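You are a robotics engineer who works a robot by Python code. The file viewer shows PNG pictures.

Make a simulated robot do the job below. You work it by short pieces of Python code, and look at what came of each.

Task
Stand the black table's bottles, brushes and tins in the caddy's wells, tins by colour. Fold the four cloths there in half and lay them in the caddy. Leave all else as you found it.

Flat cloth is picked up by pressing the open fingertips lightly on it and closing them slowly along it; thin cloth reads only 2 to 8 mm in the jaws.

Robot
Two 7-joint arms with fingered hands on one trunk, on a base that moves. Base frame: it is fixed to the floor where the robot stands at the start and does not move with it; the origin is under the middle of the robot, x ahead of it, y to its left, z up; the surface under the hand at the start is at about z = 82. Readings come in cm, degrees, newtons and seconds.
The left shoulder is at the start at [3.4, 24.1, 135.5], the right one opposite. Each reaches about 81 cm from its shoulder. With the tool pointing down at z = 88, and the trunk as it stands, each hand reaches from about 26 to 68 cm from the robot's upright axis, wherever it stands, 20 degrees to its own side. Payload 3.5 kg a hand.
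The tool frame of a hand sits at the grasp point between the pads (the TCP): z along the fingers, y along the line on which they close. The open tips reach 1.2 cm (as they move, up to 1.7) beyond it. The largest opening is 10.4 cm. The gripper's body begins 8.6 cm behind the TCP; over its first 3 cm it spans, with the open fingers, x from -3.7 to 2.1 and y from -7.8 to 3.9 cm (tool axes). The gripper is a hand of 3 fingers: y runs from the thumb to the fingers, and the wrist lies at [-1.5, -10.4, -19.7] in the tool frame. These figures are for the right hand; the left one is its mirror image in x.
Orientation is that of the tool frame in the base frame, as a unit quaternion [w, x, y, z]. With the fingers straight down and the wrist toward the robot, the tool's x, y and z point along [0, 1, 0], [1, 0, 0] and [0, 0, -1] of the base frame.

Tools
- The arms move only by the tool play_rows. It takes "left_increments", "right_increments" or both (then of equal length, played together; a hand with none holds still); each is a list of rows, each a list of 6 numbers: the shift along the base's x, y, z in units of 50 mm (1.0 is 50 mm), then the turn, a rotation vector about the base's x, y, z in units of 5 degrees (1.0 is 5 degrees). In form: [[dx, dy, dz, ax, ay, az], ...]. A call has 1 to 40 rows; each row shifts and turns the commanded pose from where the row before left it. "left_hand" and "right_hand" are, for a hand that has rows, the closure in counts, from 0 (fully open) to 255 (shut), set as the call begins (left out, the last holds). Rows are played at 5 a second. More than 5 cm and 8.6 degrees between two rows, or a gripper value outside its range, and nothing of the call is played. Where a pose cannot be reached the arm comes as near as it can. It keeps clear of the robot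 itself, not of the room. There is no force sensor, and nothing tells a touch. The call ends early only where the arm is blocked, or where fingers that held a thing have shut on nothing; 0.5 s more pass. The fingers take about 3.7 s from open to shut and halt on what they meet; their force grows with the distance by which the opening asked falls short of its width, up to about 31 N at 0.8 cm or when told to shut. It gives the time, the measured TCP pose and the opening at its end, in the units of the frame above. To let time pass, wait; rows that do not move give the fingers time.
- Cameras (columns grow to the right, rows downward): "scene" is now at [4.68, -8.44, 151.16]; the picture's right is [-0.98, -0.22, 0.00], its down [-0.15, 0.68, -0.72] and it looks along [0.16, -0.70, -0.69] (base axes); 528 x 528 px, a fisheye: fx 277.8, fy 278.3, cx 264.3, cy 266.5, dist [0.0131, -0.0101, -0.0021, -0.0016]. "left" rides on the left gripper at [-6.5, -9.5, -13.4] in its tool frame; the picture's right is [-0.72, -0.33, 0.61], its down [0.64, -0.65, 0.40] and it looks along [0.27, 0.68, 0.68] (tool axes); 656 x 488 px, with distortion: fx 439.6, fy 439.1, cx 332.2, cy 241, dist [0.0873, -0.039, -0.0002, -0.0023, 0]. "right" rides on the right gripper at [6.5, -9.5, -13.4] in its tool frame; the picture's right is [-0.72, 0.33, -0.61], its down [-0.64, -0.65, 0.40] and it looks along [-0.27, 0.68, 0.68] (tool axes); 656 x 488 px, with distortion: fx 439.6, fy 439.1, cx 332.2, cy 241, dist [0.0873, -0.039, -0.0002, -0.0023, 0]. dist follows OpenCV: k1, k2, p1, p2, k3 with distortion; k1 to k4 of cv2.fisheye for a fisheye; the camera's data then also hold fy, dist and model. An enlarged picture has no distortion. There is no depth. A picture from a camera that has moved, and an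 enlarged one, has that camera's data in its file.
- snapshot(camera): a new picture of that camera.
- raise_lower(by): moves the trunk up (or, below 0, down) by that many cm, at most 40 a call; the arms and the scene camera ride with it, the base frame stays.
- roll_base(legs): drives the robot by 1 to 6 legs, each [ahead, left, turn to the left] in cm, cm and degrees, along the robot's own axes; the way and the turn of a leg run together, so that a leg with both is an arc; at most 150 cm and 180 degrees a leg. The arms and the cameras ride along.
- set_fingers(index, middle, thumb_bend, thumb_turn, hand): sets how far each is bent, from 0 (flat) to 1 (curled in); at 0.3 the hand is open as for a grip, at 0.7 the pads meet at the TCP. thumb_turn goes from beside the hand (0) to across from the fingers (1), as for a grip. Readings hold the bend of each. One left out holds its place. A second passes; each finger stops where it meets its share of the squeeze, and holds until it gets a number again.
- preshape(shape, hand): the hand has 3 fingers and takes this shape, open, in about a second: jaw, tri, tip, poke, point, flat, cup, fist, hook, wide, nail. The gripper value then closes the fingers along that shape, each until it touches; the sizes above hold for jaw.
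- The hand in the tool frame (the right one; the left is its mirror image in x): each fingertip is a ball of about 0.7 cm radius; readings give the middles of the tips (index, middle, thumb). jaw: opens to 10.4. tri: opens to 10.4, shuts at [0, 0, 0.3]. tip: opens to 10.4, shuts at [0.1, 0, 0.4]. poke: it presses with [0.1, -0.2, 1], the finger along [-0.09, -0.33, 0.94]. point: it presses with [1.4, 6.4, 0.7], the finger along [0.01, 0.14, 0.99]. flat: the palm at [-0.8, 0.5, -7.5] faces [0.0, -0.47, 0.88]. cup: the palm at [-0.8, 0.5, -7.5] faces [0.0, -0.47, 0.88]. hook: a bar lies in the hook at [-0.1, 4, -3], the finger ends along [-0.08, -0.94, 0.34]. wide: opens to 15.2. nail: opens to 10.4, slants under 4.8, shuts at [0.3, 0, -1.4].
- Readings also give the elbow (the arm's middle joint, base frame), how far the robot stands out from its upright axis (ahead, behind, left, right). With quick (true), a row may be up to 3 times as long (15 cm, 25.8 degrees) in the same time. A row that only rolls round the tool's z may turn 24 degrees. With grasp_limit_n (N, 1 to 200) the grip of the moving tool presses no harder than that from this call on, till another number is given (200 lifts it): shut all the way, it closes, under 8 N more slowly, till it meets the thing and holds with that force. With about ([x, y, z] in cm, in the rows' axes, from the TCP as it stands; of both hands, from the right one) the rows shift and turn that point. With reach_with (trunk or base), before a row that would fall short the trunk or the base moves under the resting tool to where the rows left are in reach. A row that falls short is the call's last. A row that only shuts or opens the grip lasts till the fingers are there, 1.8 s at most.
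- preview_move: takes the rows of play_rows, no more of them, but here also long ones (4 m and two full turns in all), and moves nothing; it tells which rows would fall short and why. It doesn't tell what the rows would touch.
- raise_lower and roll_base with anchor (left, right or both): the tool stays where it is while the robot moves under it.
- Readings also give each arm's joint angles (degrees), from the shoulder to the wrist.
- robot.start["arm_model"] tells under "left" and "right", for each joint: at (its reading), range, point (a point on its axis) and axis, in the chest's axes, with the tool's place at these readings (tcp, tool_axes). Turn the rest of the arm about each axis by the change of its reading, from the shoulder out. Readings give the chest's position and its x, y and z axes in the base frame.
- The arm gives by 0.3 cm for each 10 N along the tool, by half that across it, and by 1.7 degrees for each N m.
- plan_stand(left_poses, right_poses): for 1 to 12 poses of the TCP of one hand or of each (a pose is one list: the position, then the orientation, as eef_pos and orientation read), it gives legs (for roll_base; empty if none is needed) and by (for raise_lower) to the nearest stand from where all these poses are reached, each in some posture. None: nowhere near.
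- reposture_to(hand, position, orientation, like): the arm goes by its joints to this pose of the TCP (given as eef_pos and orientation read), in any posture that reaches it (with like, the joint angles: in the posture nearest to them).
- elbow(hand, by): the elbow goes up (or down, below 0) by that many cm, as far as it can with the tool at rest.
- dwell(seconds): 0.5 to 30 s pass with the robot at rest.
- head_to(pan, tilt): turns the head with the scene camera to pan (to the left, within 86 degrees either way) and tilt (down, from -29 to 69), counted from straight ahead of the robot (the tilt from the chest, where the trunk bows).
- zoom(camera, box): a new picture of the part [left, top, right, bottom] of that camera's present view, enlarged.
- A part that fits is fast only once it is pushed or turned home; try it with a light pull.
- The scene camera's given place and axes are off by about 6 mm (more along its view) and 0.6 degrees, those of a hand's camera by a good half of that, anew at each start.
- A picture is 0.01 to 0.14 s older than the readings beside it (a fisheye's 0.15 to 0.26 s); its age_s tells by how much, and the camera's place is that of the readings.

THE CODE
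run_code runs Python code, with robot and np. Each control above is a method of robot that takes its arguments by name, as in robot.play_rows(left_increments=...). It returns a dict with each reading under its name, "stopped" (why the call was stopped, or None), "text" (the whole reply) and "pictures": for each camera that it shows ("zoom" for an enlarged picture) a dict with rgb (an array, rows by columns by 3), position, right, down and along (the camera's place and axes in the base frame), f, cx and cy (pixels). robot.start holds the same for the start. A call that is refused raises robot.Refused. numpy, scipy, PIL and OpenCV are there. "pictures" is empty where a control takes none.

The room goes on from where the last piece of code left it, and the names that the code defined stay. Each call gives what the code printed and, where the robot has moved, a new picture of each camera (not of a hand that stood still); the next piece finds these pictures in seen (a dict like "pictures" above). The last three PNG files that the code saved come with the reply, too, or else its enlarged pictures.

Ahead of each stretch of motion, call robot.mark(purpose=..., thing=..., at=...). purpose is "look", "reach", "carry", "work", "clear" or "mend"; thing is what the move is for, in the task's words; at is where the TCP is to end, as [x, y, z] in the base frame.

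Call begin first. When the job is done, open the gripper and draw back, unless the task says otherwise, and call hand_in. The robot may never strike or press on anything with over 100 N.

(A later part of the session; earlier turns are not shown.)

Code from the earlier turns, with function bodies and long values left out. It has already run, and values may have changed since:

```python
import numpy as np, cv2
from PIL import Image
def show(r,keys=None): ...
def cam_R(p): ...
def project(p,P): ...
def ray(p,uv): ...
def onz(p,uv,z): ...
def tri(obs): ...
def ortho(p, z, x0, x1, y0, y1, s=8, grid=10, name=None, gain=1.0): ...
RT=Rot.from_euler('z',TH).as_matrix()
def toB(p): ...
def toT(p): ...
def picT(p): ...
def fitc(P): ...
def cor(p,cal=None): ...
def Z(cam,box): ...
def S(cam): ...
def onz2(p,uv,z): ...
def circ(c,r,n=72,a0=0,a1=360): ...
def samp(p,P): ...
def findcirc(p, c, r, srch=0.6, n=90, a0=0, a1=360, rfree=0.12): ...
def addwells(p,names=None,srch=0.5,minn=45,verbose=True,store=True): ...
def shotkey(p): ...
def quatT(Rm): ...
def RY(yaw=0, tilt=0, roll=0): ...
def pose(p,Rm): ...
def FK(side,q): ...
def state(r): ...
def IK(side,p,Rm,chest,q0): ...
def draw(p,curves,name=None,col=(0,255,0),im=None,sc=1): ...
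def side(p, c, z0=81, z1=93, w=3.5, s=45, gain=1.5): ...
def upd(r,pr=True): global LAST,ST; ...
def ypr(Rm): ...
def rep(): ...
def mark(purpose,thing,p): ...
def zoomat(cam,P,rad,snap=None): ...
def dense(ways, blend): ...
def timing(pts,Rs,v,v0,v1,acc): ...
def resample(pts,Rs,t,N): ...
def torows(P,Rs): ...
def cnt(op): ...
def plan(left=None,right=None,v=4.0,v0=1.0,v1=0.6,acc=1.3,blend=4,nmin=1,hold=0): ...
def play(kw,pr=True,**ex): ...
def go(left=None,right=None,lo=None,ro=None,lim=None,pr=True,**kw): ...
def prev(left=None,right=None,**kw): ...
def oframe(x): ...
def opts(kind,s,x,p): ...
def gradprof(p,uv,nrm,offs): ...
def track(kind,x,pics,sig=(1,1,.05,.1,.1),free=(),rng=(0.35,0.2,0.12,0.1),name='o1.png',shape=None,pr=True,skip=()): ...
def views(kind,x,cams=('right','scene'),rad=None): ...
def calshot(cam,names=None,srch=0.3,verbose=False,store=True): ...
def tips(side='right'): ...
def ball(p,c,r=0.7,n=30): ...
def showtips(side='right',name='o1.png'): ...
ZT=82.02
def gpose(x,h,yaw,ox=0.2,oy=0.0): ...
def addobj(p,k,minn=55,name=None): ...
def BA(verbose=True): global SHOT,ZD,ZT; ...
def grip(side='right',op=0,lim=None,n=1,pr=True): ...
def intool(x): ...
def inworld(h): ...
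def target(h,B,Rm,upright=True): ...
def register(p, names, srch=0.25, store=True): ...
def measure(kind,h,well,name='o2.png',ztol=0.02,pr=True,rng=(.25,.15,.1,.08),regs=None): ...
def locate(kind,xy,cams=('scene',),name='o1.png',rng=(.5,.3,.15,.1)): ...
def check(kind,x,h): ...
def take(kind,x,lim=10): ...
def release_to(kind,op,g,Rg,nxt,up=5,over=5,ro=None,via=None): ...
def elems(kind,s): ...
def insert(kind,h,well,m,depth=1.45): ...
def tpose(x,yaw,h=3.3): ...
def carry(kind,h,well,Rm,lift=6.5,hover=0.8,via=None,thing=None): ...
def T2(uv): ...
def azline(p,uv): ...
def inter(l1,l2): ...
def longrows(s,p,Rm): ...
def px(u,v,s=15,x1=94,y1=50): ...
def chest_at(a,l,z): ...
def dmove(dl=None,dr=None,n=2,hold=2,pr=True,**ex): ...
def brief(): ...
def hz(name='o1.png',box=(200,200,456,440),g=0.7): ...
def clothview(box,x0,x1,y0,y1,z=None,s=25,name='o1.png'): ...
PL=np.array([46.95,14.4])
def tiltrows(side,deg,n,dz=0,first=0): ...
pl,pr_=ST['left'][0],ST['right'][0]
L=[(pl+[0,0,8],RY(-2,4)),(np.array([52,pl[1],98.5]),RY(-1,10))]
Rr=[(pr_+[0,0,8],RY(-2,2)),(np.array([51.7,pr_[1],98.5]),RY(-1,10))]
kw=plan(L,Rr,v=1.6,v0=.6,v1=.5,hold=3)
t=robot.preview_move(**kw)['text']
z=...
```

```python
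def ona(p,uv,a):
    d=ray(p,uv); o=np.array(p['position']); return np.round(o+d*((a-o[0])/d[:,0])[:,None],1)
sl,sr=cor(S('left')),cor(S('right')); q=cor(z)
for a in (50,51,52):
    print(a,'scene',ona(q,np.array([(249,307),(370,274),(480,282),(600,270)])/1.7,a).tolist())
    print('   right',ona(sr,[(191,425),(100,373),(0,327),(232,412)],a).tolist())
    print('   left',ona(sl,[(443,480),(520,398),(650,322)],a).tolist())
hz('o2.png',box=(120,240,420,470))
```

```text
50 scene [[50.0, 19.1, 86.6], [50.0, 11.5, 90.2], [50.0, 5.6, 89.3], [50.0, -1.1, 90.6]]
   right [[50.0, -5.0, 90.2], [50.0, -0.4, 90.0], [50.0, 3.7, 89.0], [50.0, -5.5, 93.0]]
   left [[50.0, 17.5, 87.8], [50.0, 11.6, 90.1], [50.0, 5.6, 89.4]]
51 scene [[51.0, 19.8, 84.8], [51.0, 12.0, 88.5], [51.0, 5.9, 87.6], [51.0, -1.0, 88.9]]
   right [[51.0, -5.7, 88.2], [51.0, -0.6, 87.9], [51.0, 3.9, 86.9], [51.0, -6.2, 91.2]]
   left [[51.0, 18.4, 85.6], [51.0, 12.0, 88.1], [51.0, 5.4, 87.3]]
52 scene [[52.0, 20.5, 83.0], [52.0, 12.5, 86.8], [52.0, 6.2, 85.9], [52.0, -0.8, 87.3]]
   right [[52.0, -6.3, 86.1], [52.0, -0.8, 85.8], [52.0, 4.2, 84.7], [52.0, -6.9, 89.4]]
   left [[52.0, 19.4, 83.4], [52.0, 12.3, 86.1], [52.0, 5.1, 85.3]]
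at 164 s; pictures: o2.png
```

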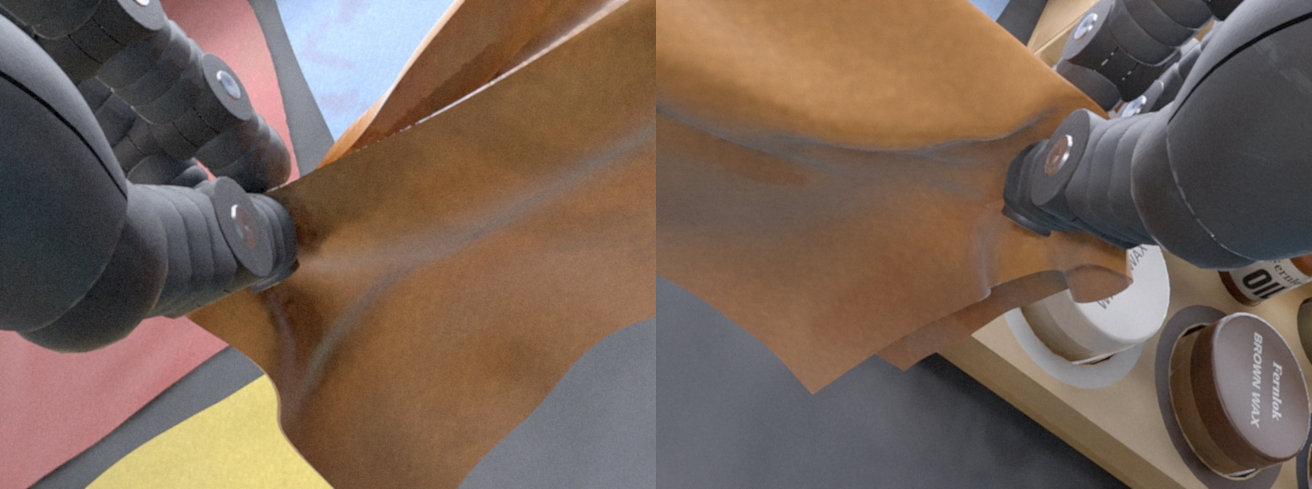

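```python
mark('carry','orange cloth',[82.5,-36,84])
HW=9.62
L=[(np.array([58,11.5,107]),RY(-1,10)),(np.array([68.9,-6.4+HW,110]),RY(-0.7,10))]
Rr=[(np.array([57.7,11.5-2*HW,107]),RY(-1,10)),(np.array([68.7,-6.4-HW,110]),RY(-0.7,10))]
kw=plan(L,Rr,v=2.8,v0=.7,v1=.6,blend=6); t=robot.preview_move(**kw)['text']; print(t.split('\n')[0])
if 'short' not in t:
    play(kw,left_hand=255,right_hand=255)
    upd(robot.roll_base(legs=[[4.8,-20,0]]))
```

```text
every row is in reach
t 166.5 stopped: None
  left [ 68.92   3.25 110.04] [-0.5 10.   0.1] open 0.0 elbow [ 36.  21. 116.] [60.3, 8.7, -40.9, 81.0, 13.3, -82.9, 37.9]
  right [ 68.76 -16.08 110.07] [-0.7 10.2  0. ] open 0.0 elbow [ 35. -33. 116.] [59.5, 11.0, -40.0, 83.1, 13.9, -83.2, 37.9]
  chest [  7.42  -5.35 130.67] pitch 3.5 base [ 5.2 -5.6] -20.8 out [67.0, 24.0, 34.0, 35.0]
t 168.6 stopped: None
  left [ 73.54 -16.61 110.02] [-0.5 10.   0.2] open 0.0 elbow [ 41.   1. 116.] [60.3, 8.7, -40.9, 81.1, 13.2, -82.8, 37.9]
  right [ 73.36 -35.88 109.98] [-0.6 10.2 -0. ] open 0.0 elbow [ 40. -53. 116.] [59.3, 11.0, -40.1, 83.2, 13.8, -83.3, 38.0]
  chest [ 12.08 -25.29 130.67] pitch 3.5 base [ 10.1 -25.3] -20.6 out [67.0, 24.0, 34.0, 35.0]
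at 169 s; pictures: scene, right, left
```

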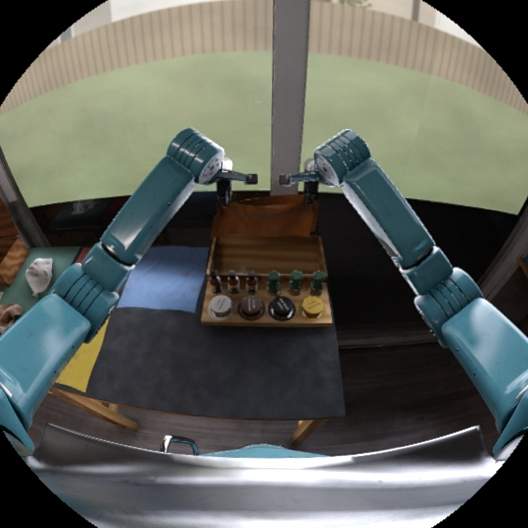

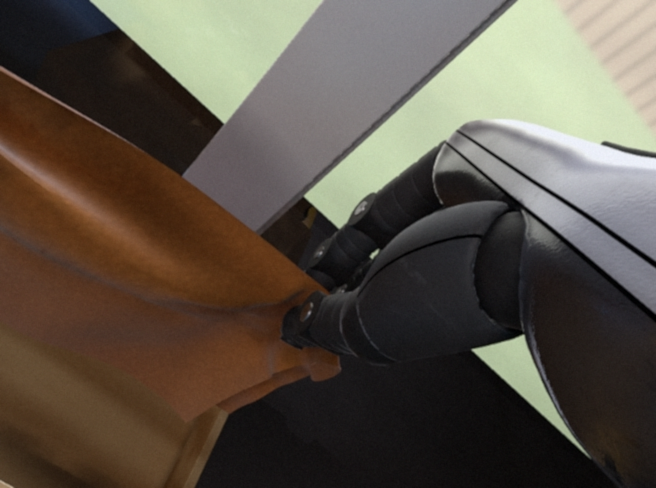

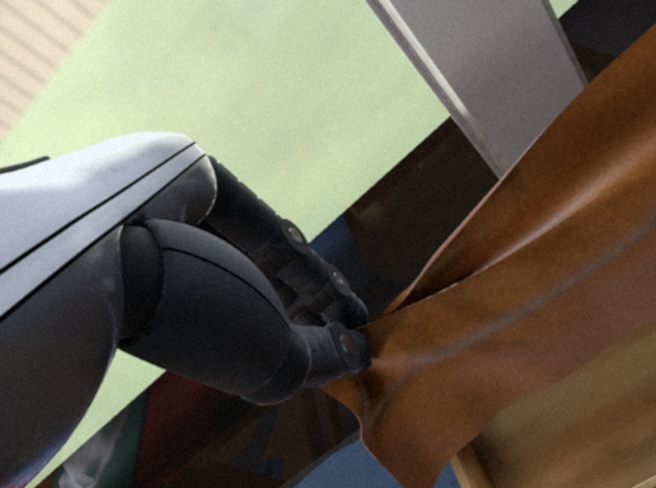

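```python
TRAY=[[71.1,-10.1,87],[86.7,-10.35,87],[86.35,-42.75,87],[70.6,-42.4,87]]
def poly(P,n=25): 
    P=np.array(P,float); return np.vstack([np.linspace(P[i],P[(i+1)%len(P)],n) for i in range(len(P))])
def trayview(name='o1.png',extra=(),sc=2):
    sn=S('scene'); z=cor(zoomat('scene',[[70,-9,84],[70,-44,84],[87,-9,92],[87,-44,92],[62,-26,84]],1.5,sn))
    g=dict(z); g['rgb']=(255*(z['rgb']/255.)**0.75).astype(np.uint8)
    draw(g,[poly(TRAY,12)]+list(extra),name,sc=sc); return z
upd(robot.raise_lower(by=-8))
z=trayview()
sl,sr=cor(S('left')),cor(S('right'))
ortho(cor(S('scene')),0,0,70,-90,50,s=5,grid=10,name='o2.png',gain=1.6)
```

```text
t 170.7 stopped: None
  left [ 73.5  -16.61 102.15] [-0.5 10.1  0.1] open 0.0 elbow [ 40.  -2. 104.] [54.9, 0.6, -27.4, 86.9, 1.4, -87.7, 27.0]
  right [ 73.33 -35.84 102.12] [-0.6 10.3  0. ] open 0.0 elbow [ 40. -50. 104.] [54.1, 2.9, -26.9, 88.9, 2.5, -88.2, 27.2]
  chest [ 13.85 -25.27 122.66] pitch 6.4 base [ 10.1 -25.4] -20.6 out [67.0, 24.0, 30.0, 30.0]
at 172 s; pictures: scene, right, left, o1.png, o2.png
```

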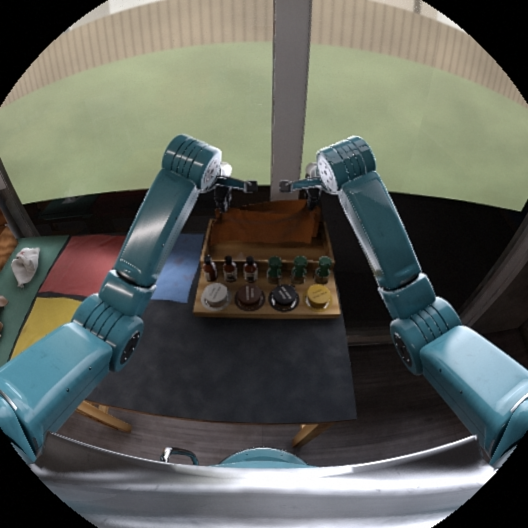

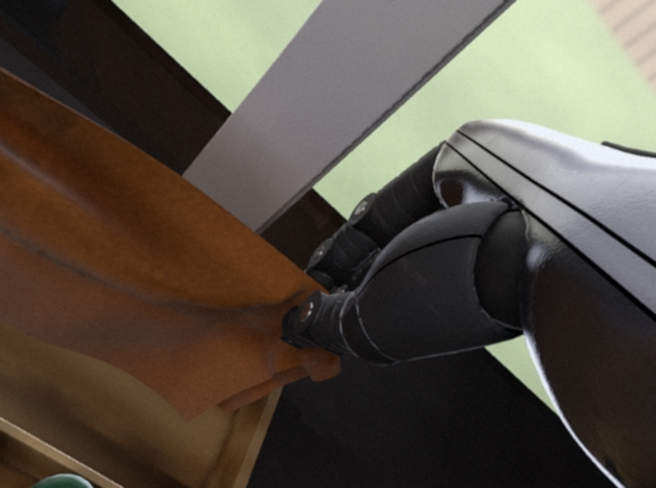

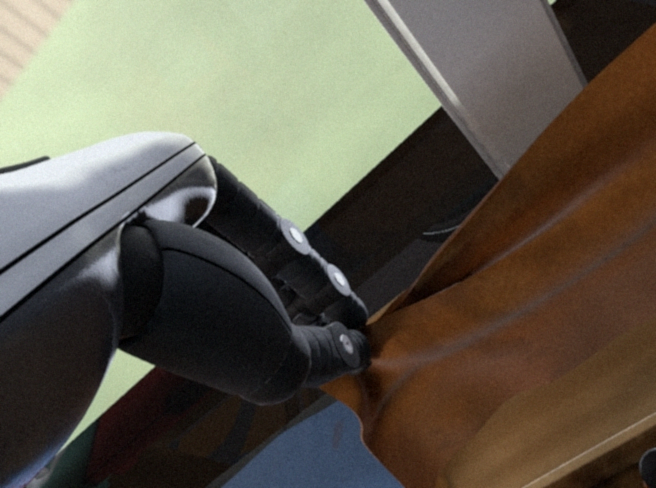

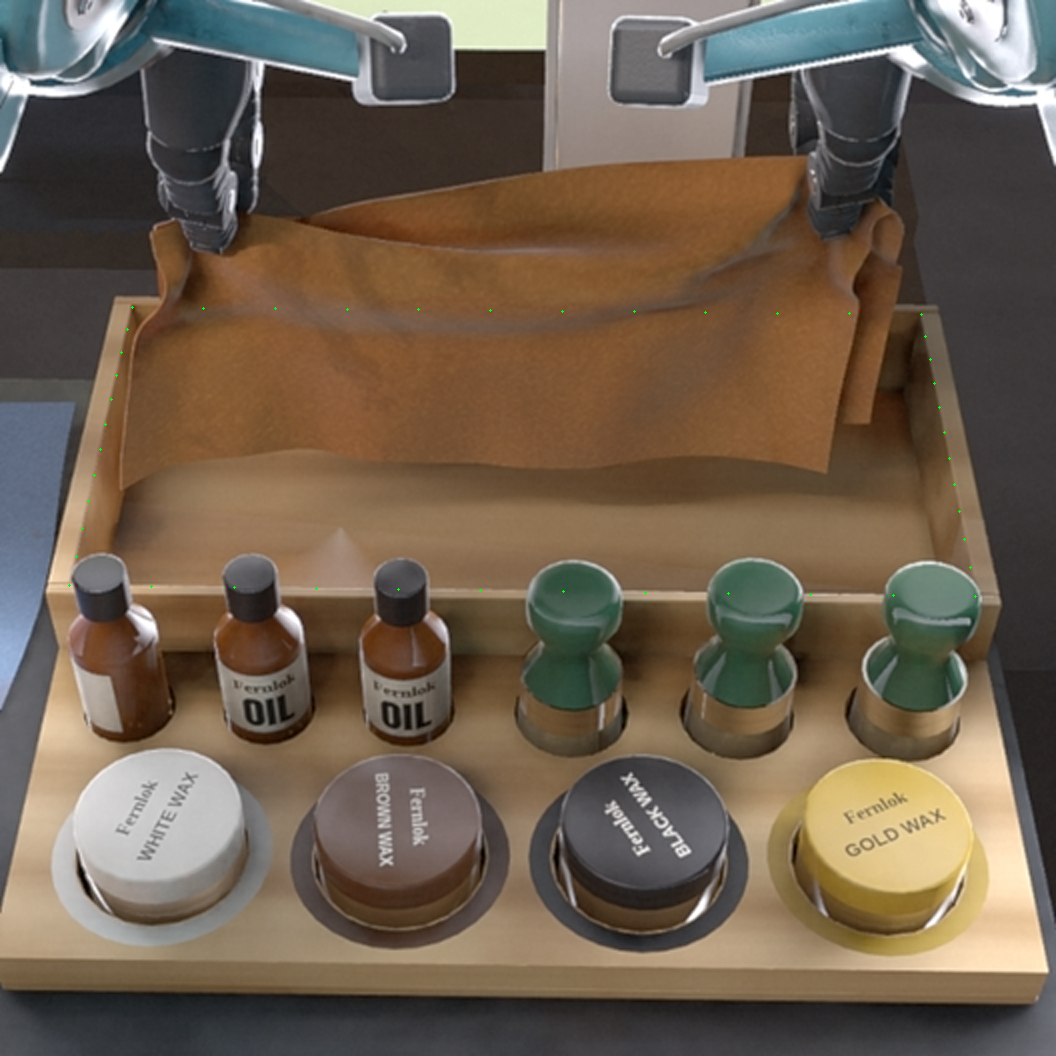

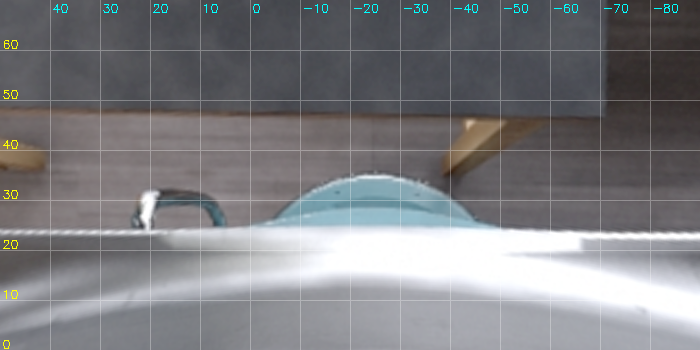

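```python
upd(robot.raise_lower(by=-6.5))
z=trayview()
def laypath(l,a_end=82.4,zf=82.56,hang=9.6,z_end=1.5,t=10,da=0,a0=None):
    Rm=RY(-0.7,t); a0=a0 or 73.5
    return [(np.array([a+da,l,z]),Rm) for a,z in ((a0+1.0,zf+hang+1.2),(a0+3.6,zf+hang-0.6),(a_end-2.6,zf+hang*0.68),(a_end-0.5,zf+hang*0.36),(a_end,zf+z_end))]
L=laypath(-26.4+HW,da=0.12); Rr=laypath(-26.4-HW,da=-0.12)
kw=plan(L,Rr,v=1.1,v0=.5,v1=.4,blend=1.5,hold=1); print(len(kw['left_increments']),robot.preview_move(**kw)['text'])
```

```text
t 172.9 stopped: None
  left [ 73.55 -16.58  95.63] [-0.6 10.2 -0. ] open 0.0 elbow [40. -5. 96.] [52.4, -5.7, -20.0, 92.6, -6.5, -90.4, 19.2]
  right [ 73.33 -35.86  95.58] [-0.6 10.2 -0. ] open 0.0 elbow [ 40. -47.  96.] [51.9, -3.3, -19.7, 94.5, -5.1, -91.2, 19.6]
  chest [ 15.78 -25.28 116.21] pitch 9.5 base [ 10.1 -25.4] -20.6 out [67.0, 24.0, 30.0, 30.0]
16 every row is in reach
left fingertips at the last pose, as now bent (base frame): [[35.7, -122.3, 83.6], [36.3, -120.7, 83.7], [34.8, -121.2, 83.5]]
right fingertips at the last pose, as now bent (base frame): [[30.1, -139.5, 83.8], [28.7, -140.8, 83.5], [28.7, -139.4, 83.5]]
at 174 s; pictures: scene, right, left, o1.png
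```

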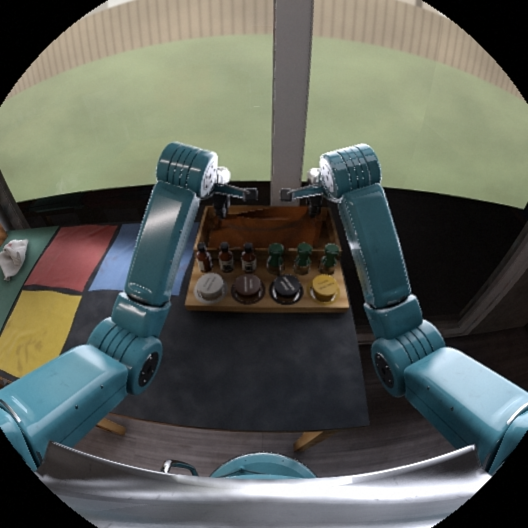

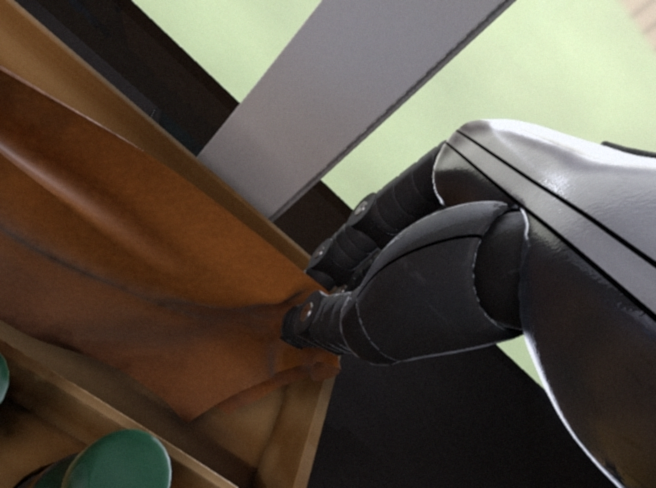

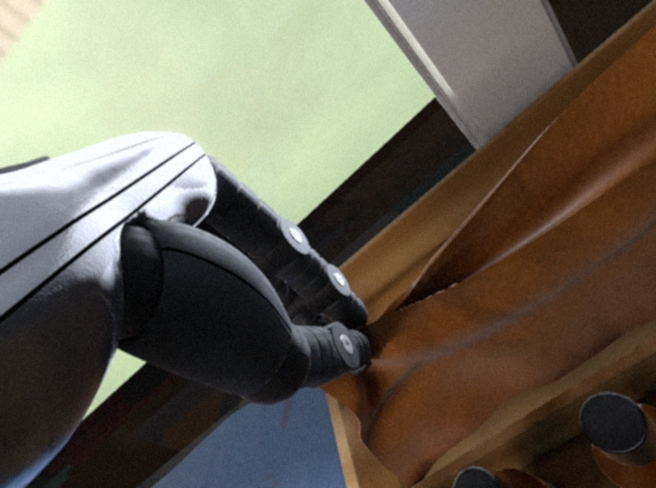

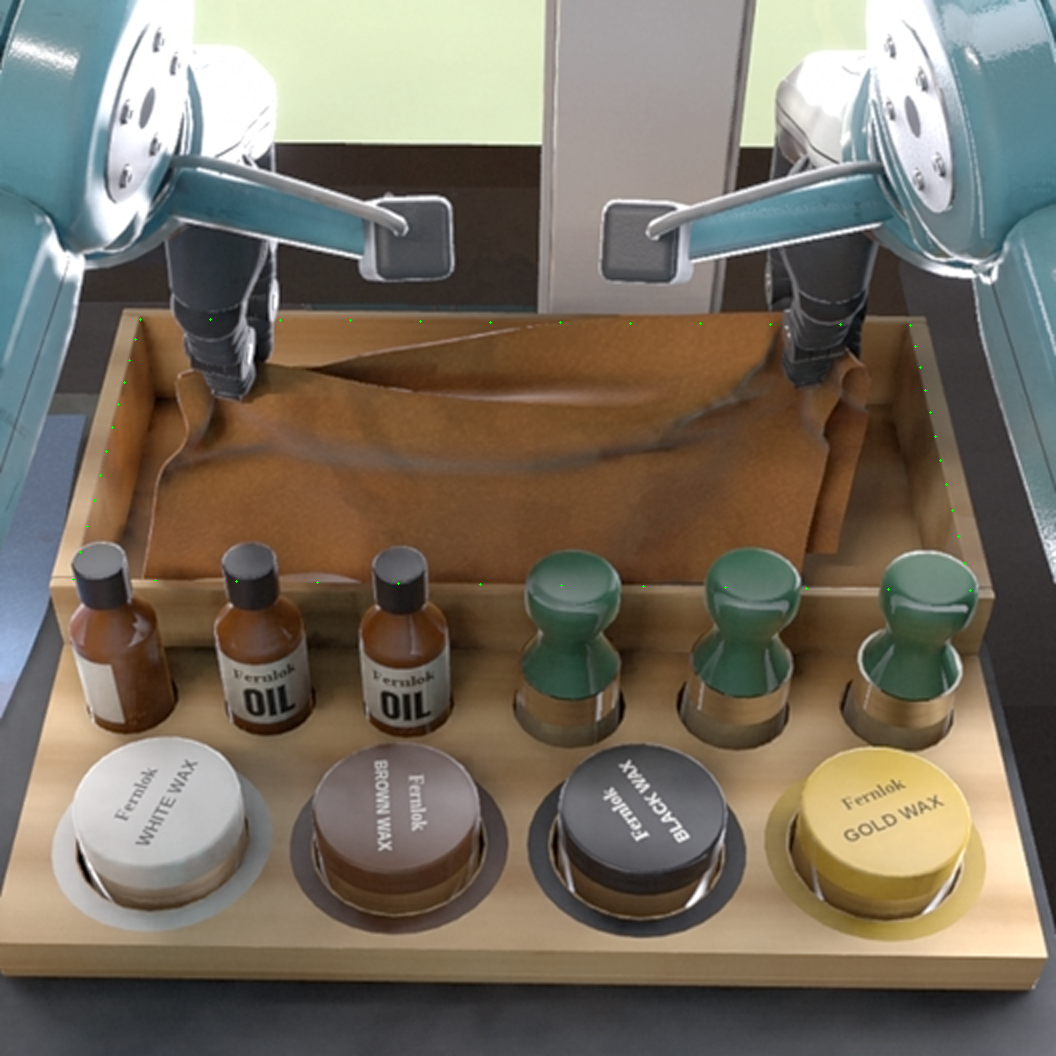

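```python
L=laypath(-26.9+HW,da=0.12); Rr=laypath(-26.9-HW,da=-0.12)
go(L,Rr,v=1.1,v0=.5,v1=.4,blend=1.5,hold=2,lo=0,ro=0)
z=trayview()
```

```text
t 177.6 stopped: None
  left [ 82.52 -17.29  84.13] [-0.6 10.2 -0. ] open 0.0 elbow [ 44.  -4. 100.] [63.5, -1.4, -35.5, 50.9, 3.7, -57.1, 33.1]
  right [ 82.28 -36.54  84.02] [-0.6 10.2 -0. ] open 0.0 elbow [ 43. -49.  99.] [60.9, 1.7, -32.2, 55.7, 3.9, -58.6, 30.3]
  chest [ 15.78 -25.28 116.23] pitch 9.5 base [ 10.1 -25.4] -20.6 out [76.0, 24.0, 30.0, 30.0]
at 178 s; pictures: scene, right, left, o1.png
```

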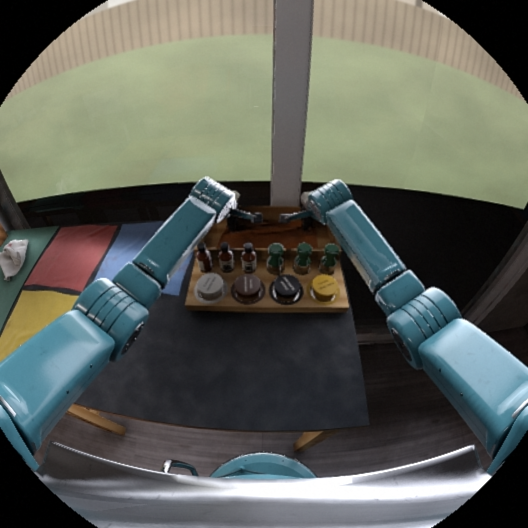

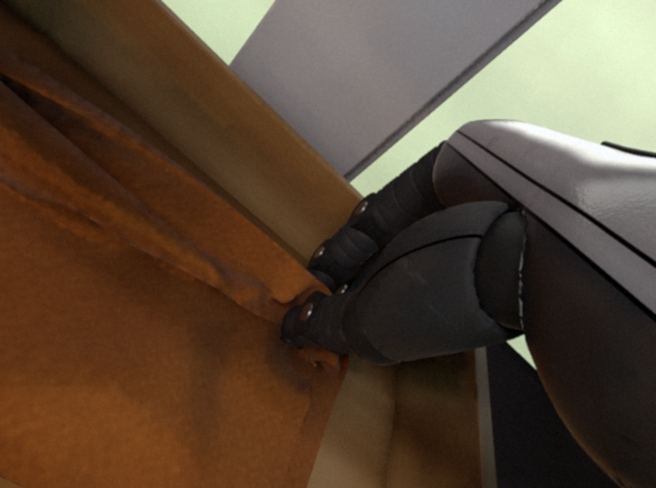

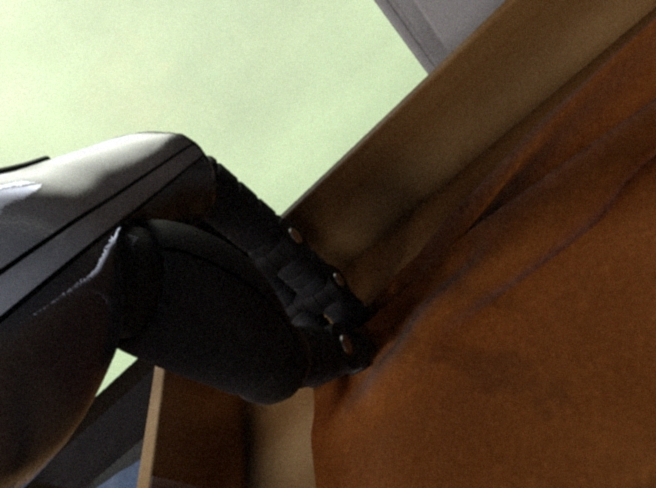

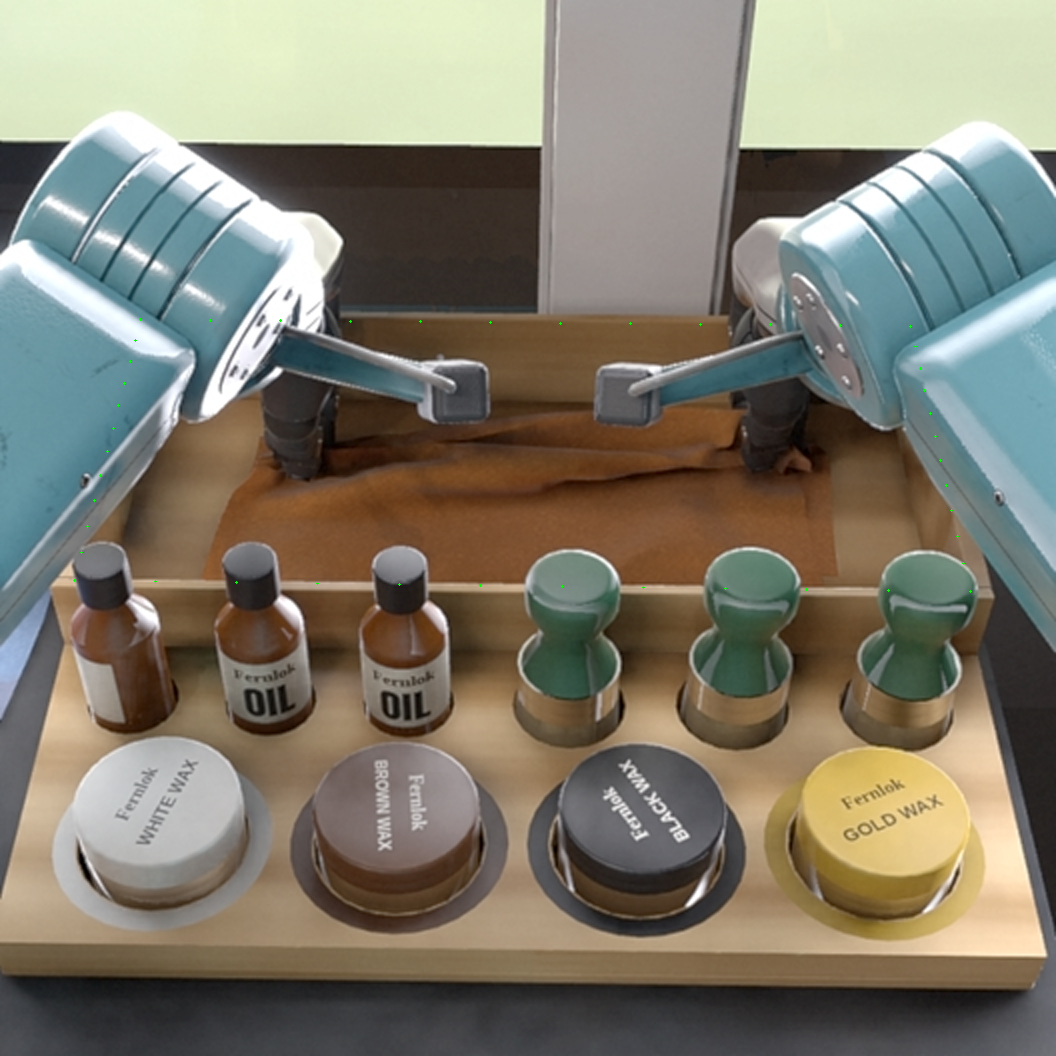

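```python
mark('clear','orange cloth',[80,-36.5,100])
play({'left_increments':[[0.]*6]*2,'right_increments':[[0.]*6]*2},pr=False,left_hand=cnt(2.5),right_hand=cnt(2.5)); brief()
z=trayview(); hz('o2.png',box=(120,140,460,470),g=0.55)
```

```text
left [ 82.48 -17.3   84.24] [-0.6 10.3  0. ] open 2.8 [[-0.56, 1.96, 0.3], [1.18, 2.16, 0.43], [-0.03, -2.11, 0.26]] [0.61, 0.59, 0.59, 1.0]
right [ 82.35 -36.47  84.27] [-0.6 10.4  0.1] open 2.8 [[0.57, 2.04, 0.44], [-1.16, 2.29, 0.39], [0.02, -2.32, 0.35]] [0.6, 0.58, 0.59, 1.0]
t 179.2 None
at 179 s; pictures: scene, right, left, o1.png, o2.png
```

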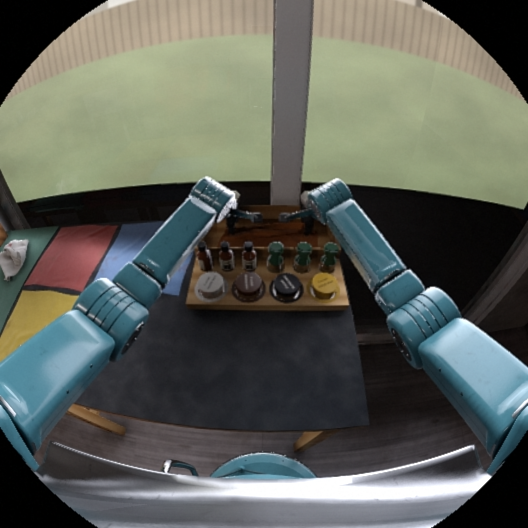

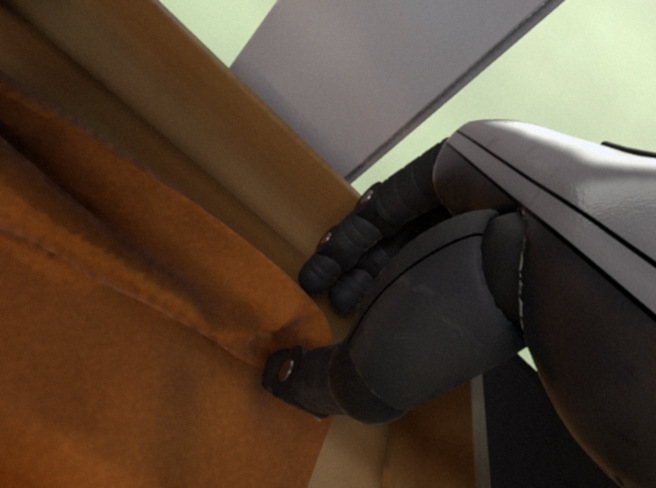

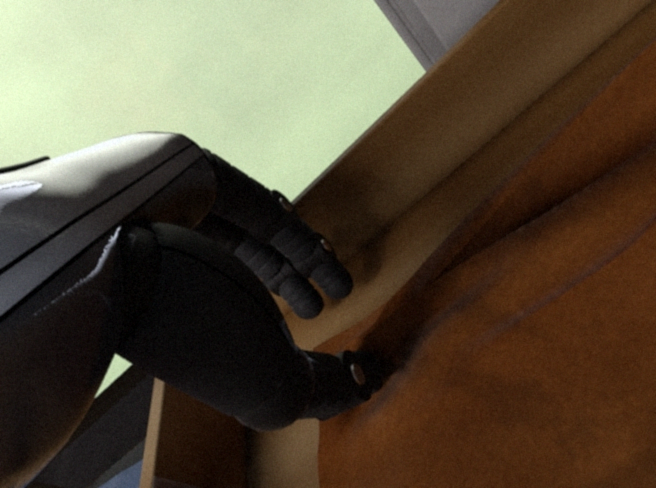

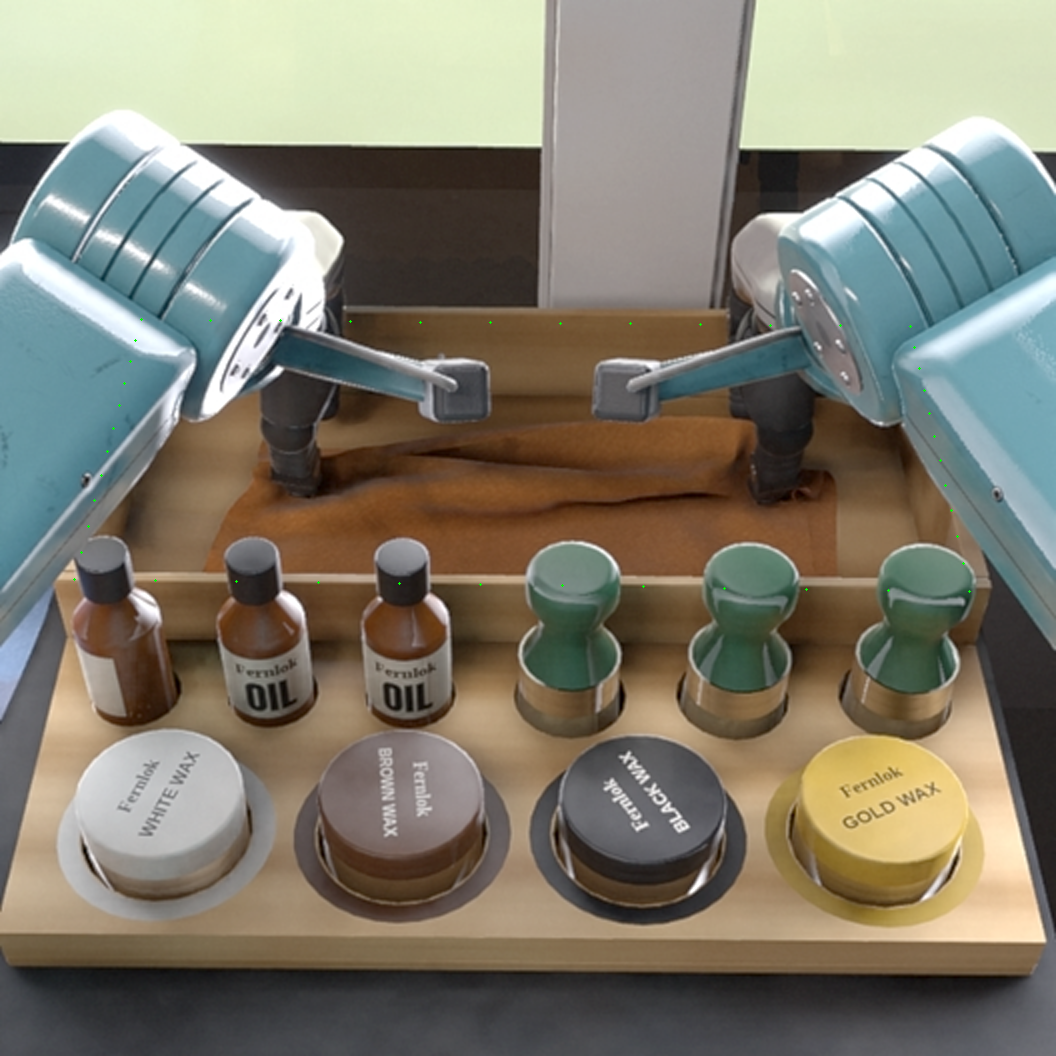

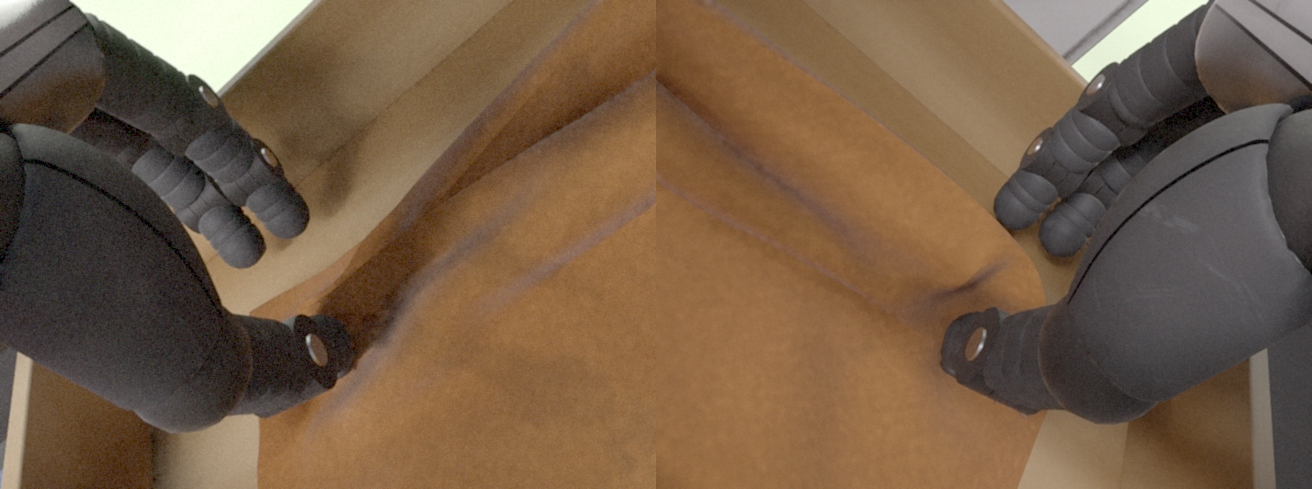

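```python
pl,pr_=ST['left'][0],ST['right'][0]
go([pl+[-0.6,0,5.5],(pl+[-8,0,14],RY(-0.7,3))],[pr_+[-0.6,0,5.5],(pr_+[-8,0,14],RY(-0.7,3))],v=3,v0=.7,blend=3,hold=1)
z=trayview()
def trayortho(name='o2.png',zz=83.0,s=22):
    ims=[]
    for c in ('left','right'):
        sn=S(c); v=zoomat(c,[[72,-12,83],[72,-41,83],[86,-12,83],[86,-41,83],[72,-26,83],[86,-26,83]],1,sn)
        ims.append(ortho(cor(v),zz,68,90,-45,-8,s=s,grid=2,gain=1.6))
    Image.fromarray(np.vstack(ims)).save(name)
trayortho(s=26)
```

```text
t 181.5 stopped: None
  left [ 74.47 -17.28  97.98] [-0.5  2.6  0.3] open 2.59 elbow [ 45.   1. 103.] [70.9, 7.3, -40.1, 81.9, 19.3, -94.3, 37.5]
  right [ 74.31 -36.5   97.92] [-0.7  2.9 -0. ] open 2.27 elbow [ 45. -54. 103.] [70.2, 12.5, -40.3, 85.5, 22.3, -94.1, 38.3]
  chest [ 15.87 -25.27 116.11] pitch 9.6 base [ 10.1 -25.4] -20.6 out [70.0, 24.0, 33.0, 36.0]
at 182 s; pictures: scene, right, left, o1.png, o2.png
```

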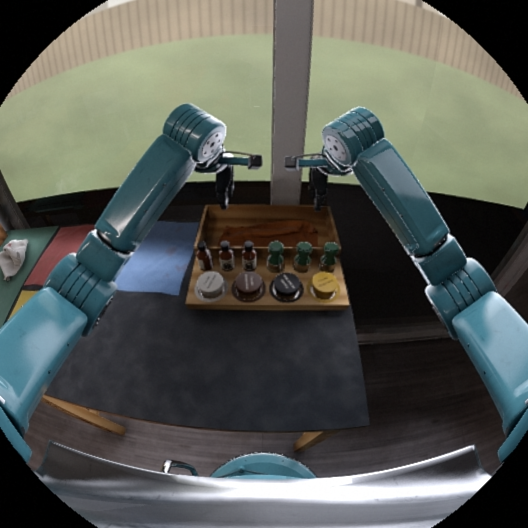

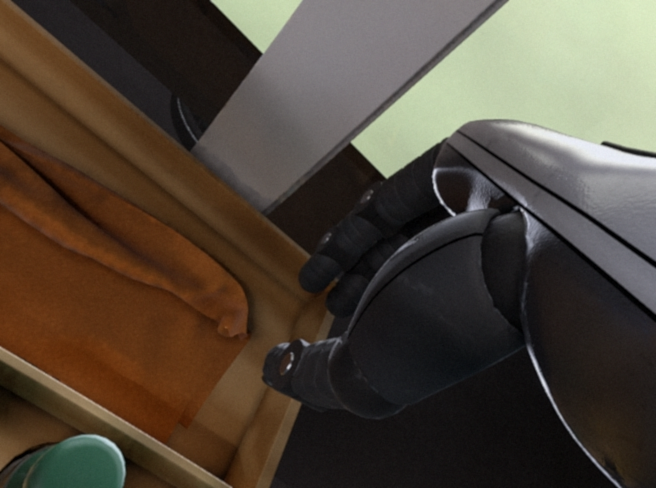

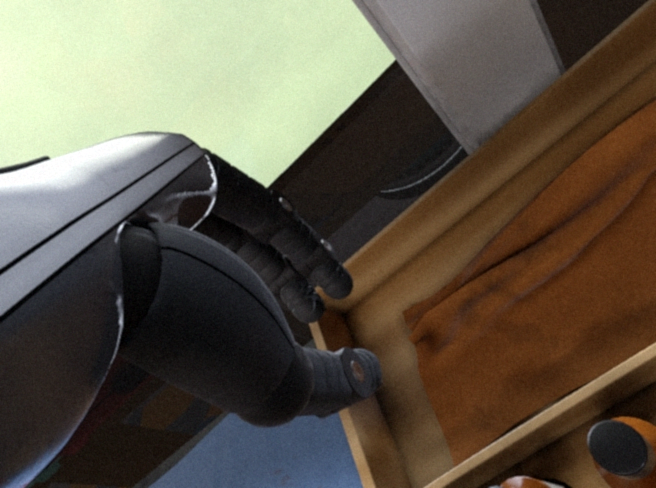

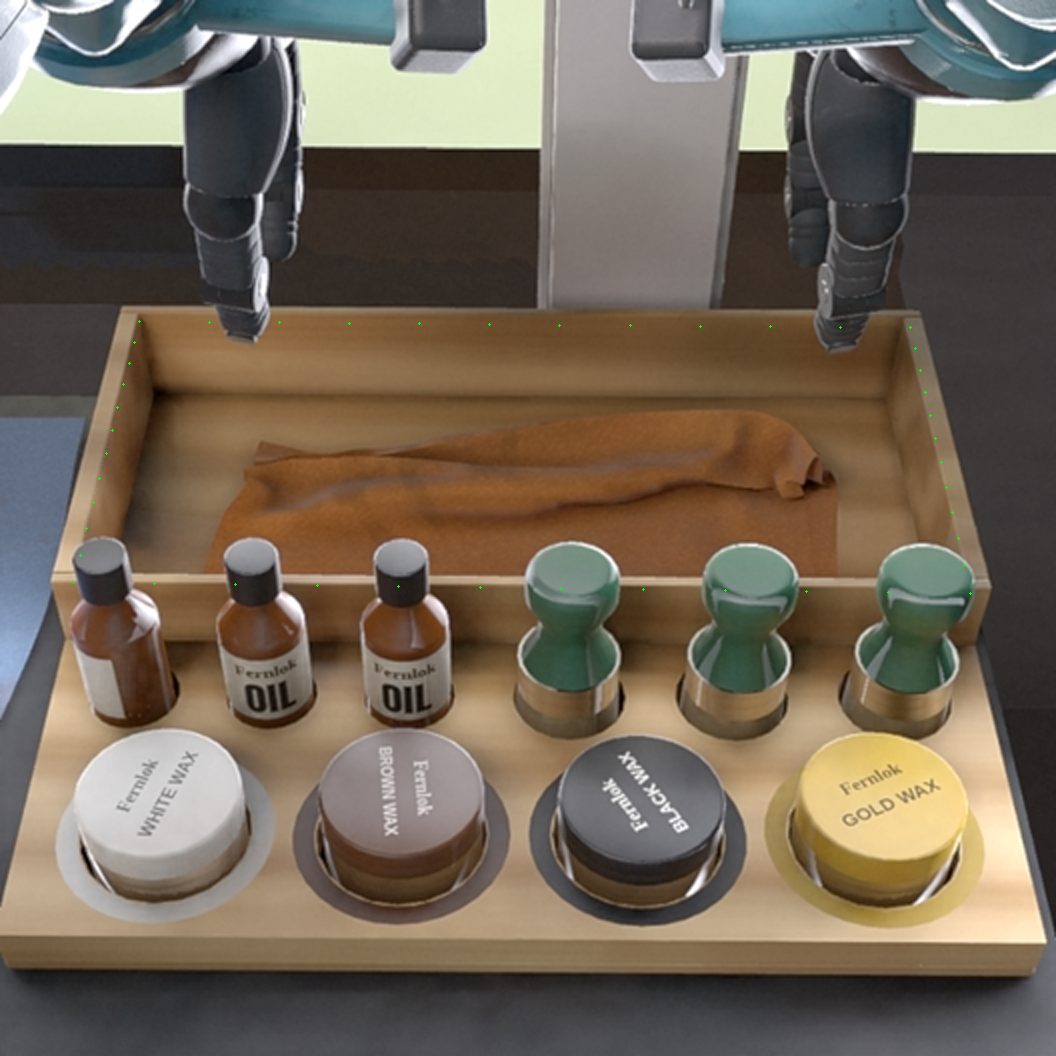

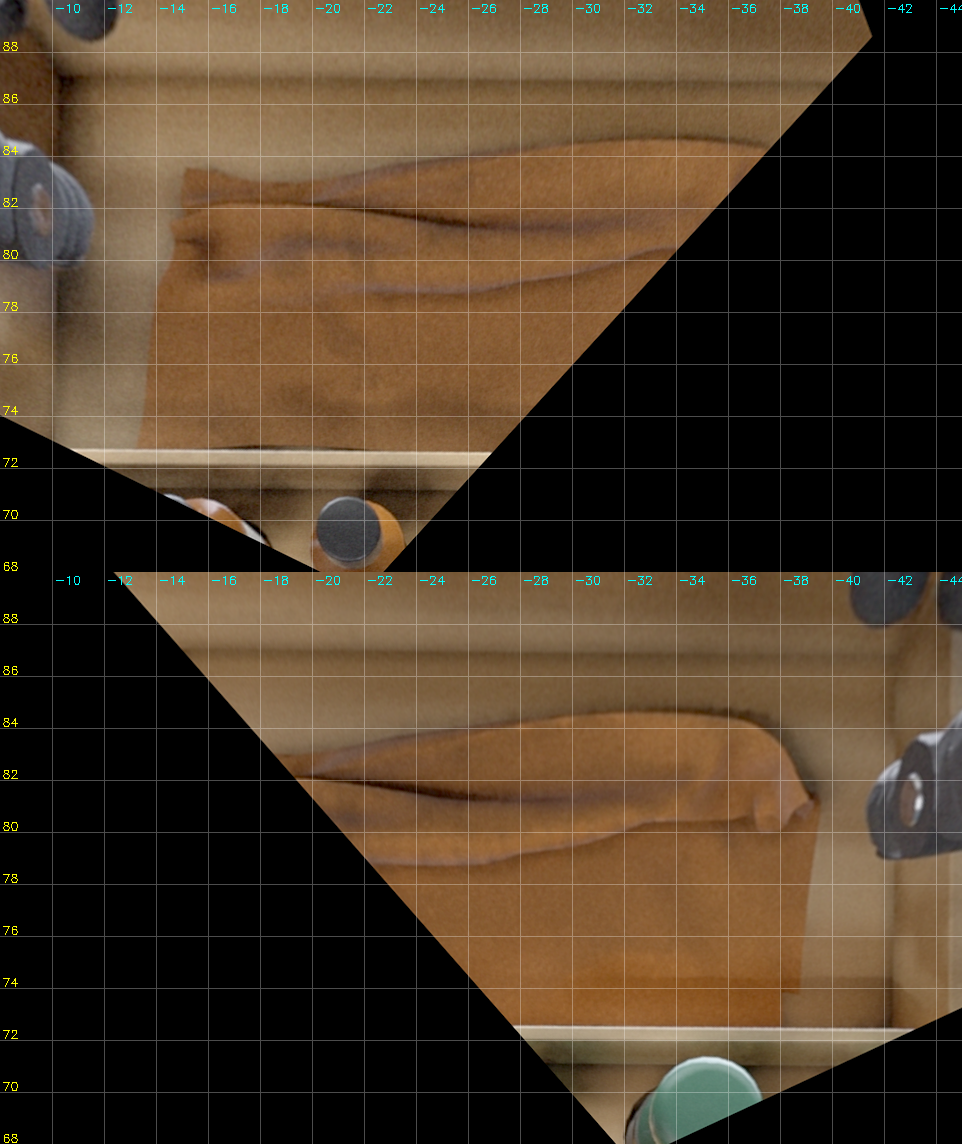

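```python
TRAY=[[a+0.58,l,z] for a,l,z in TRAY]
mark('reach','blue cloth',[74.5,-4.6,83])
upd(robot.roll_base(legs=[[0,30,0]]))
def mapcloth(x0,x1,y0,y1,name='o1.png',s=26):
    sn=S('scene'); z=zoomat('scene',[[x0,y0,ZT],[x0,y1,ZT],[x1,y0,ZT],[x1,y1,ZT]],0.5,sn)
    ortho(cor(z),ZT+0.15,x0,x1,y0,y1,s=s,grid=2,name=name,gain=1.3)
mapcloth(58,91,-12,23)
```

```text
t 183.8 stopped: None
  left [74.58 12.33 97.94] [-0.7  2.6  0.3] open 2.59 elbow [ 46.  30. 103.] [70.9, 7.3, -40.0, 81.9, 19.2, -94.3, 37.4]
  right [74.37 -6.89 97.91] [-0.9  2.9 -0. ] open 2.27 elbow [ 45. -24. 103.] [70.2, 12.5, -40.2, 85.4, 22.3, -94.1, 38.2]
  chest [ 15.94   4.49 116.12] pitch 9.6 base [10.2  4.4] -20.7 out [70.0, 24.0, 33.0, 36.0]
at 184 s; pictures: scene, right, left, o1.png
```

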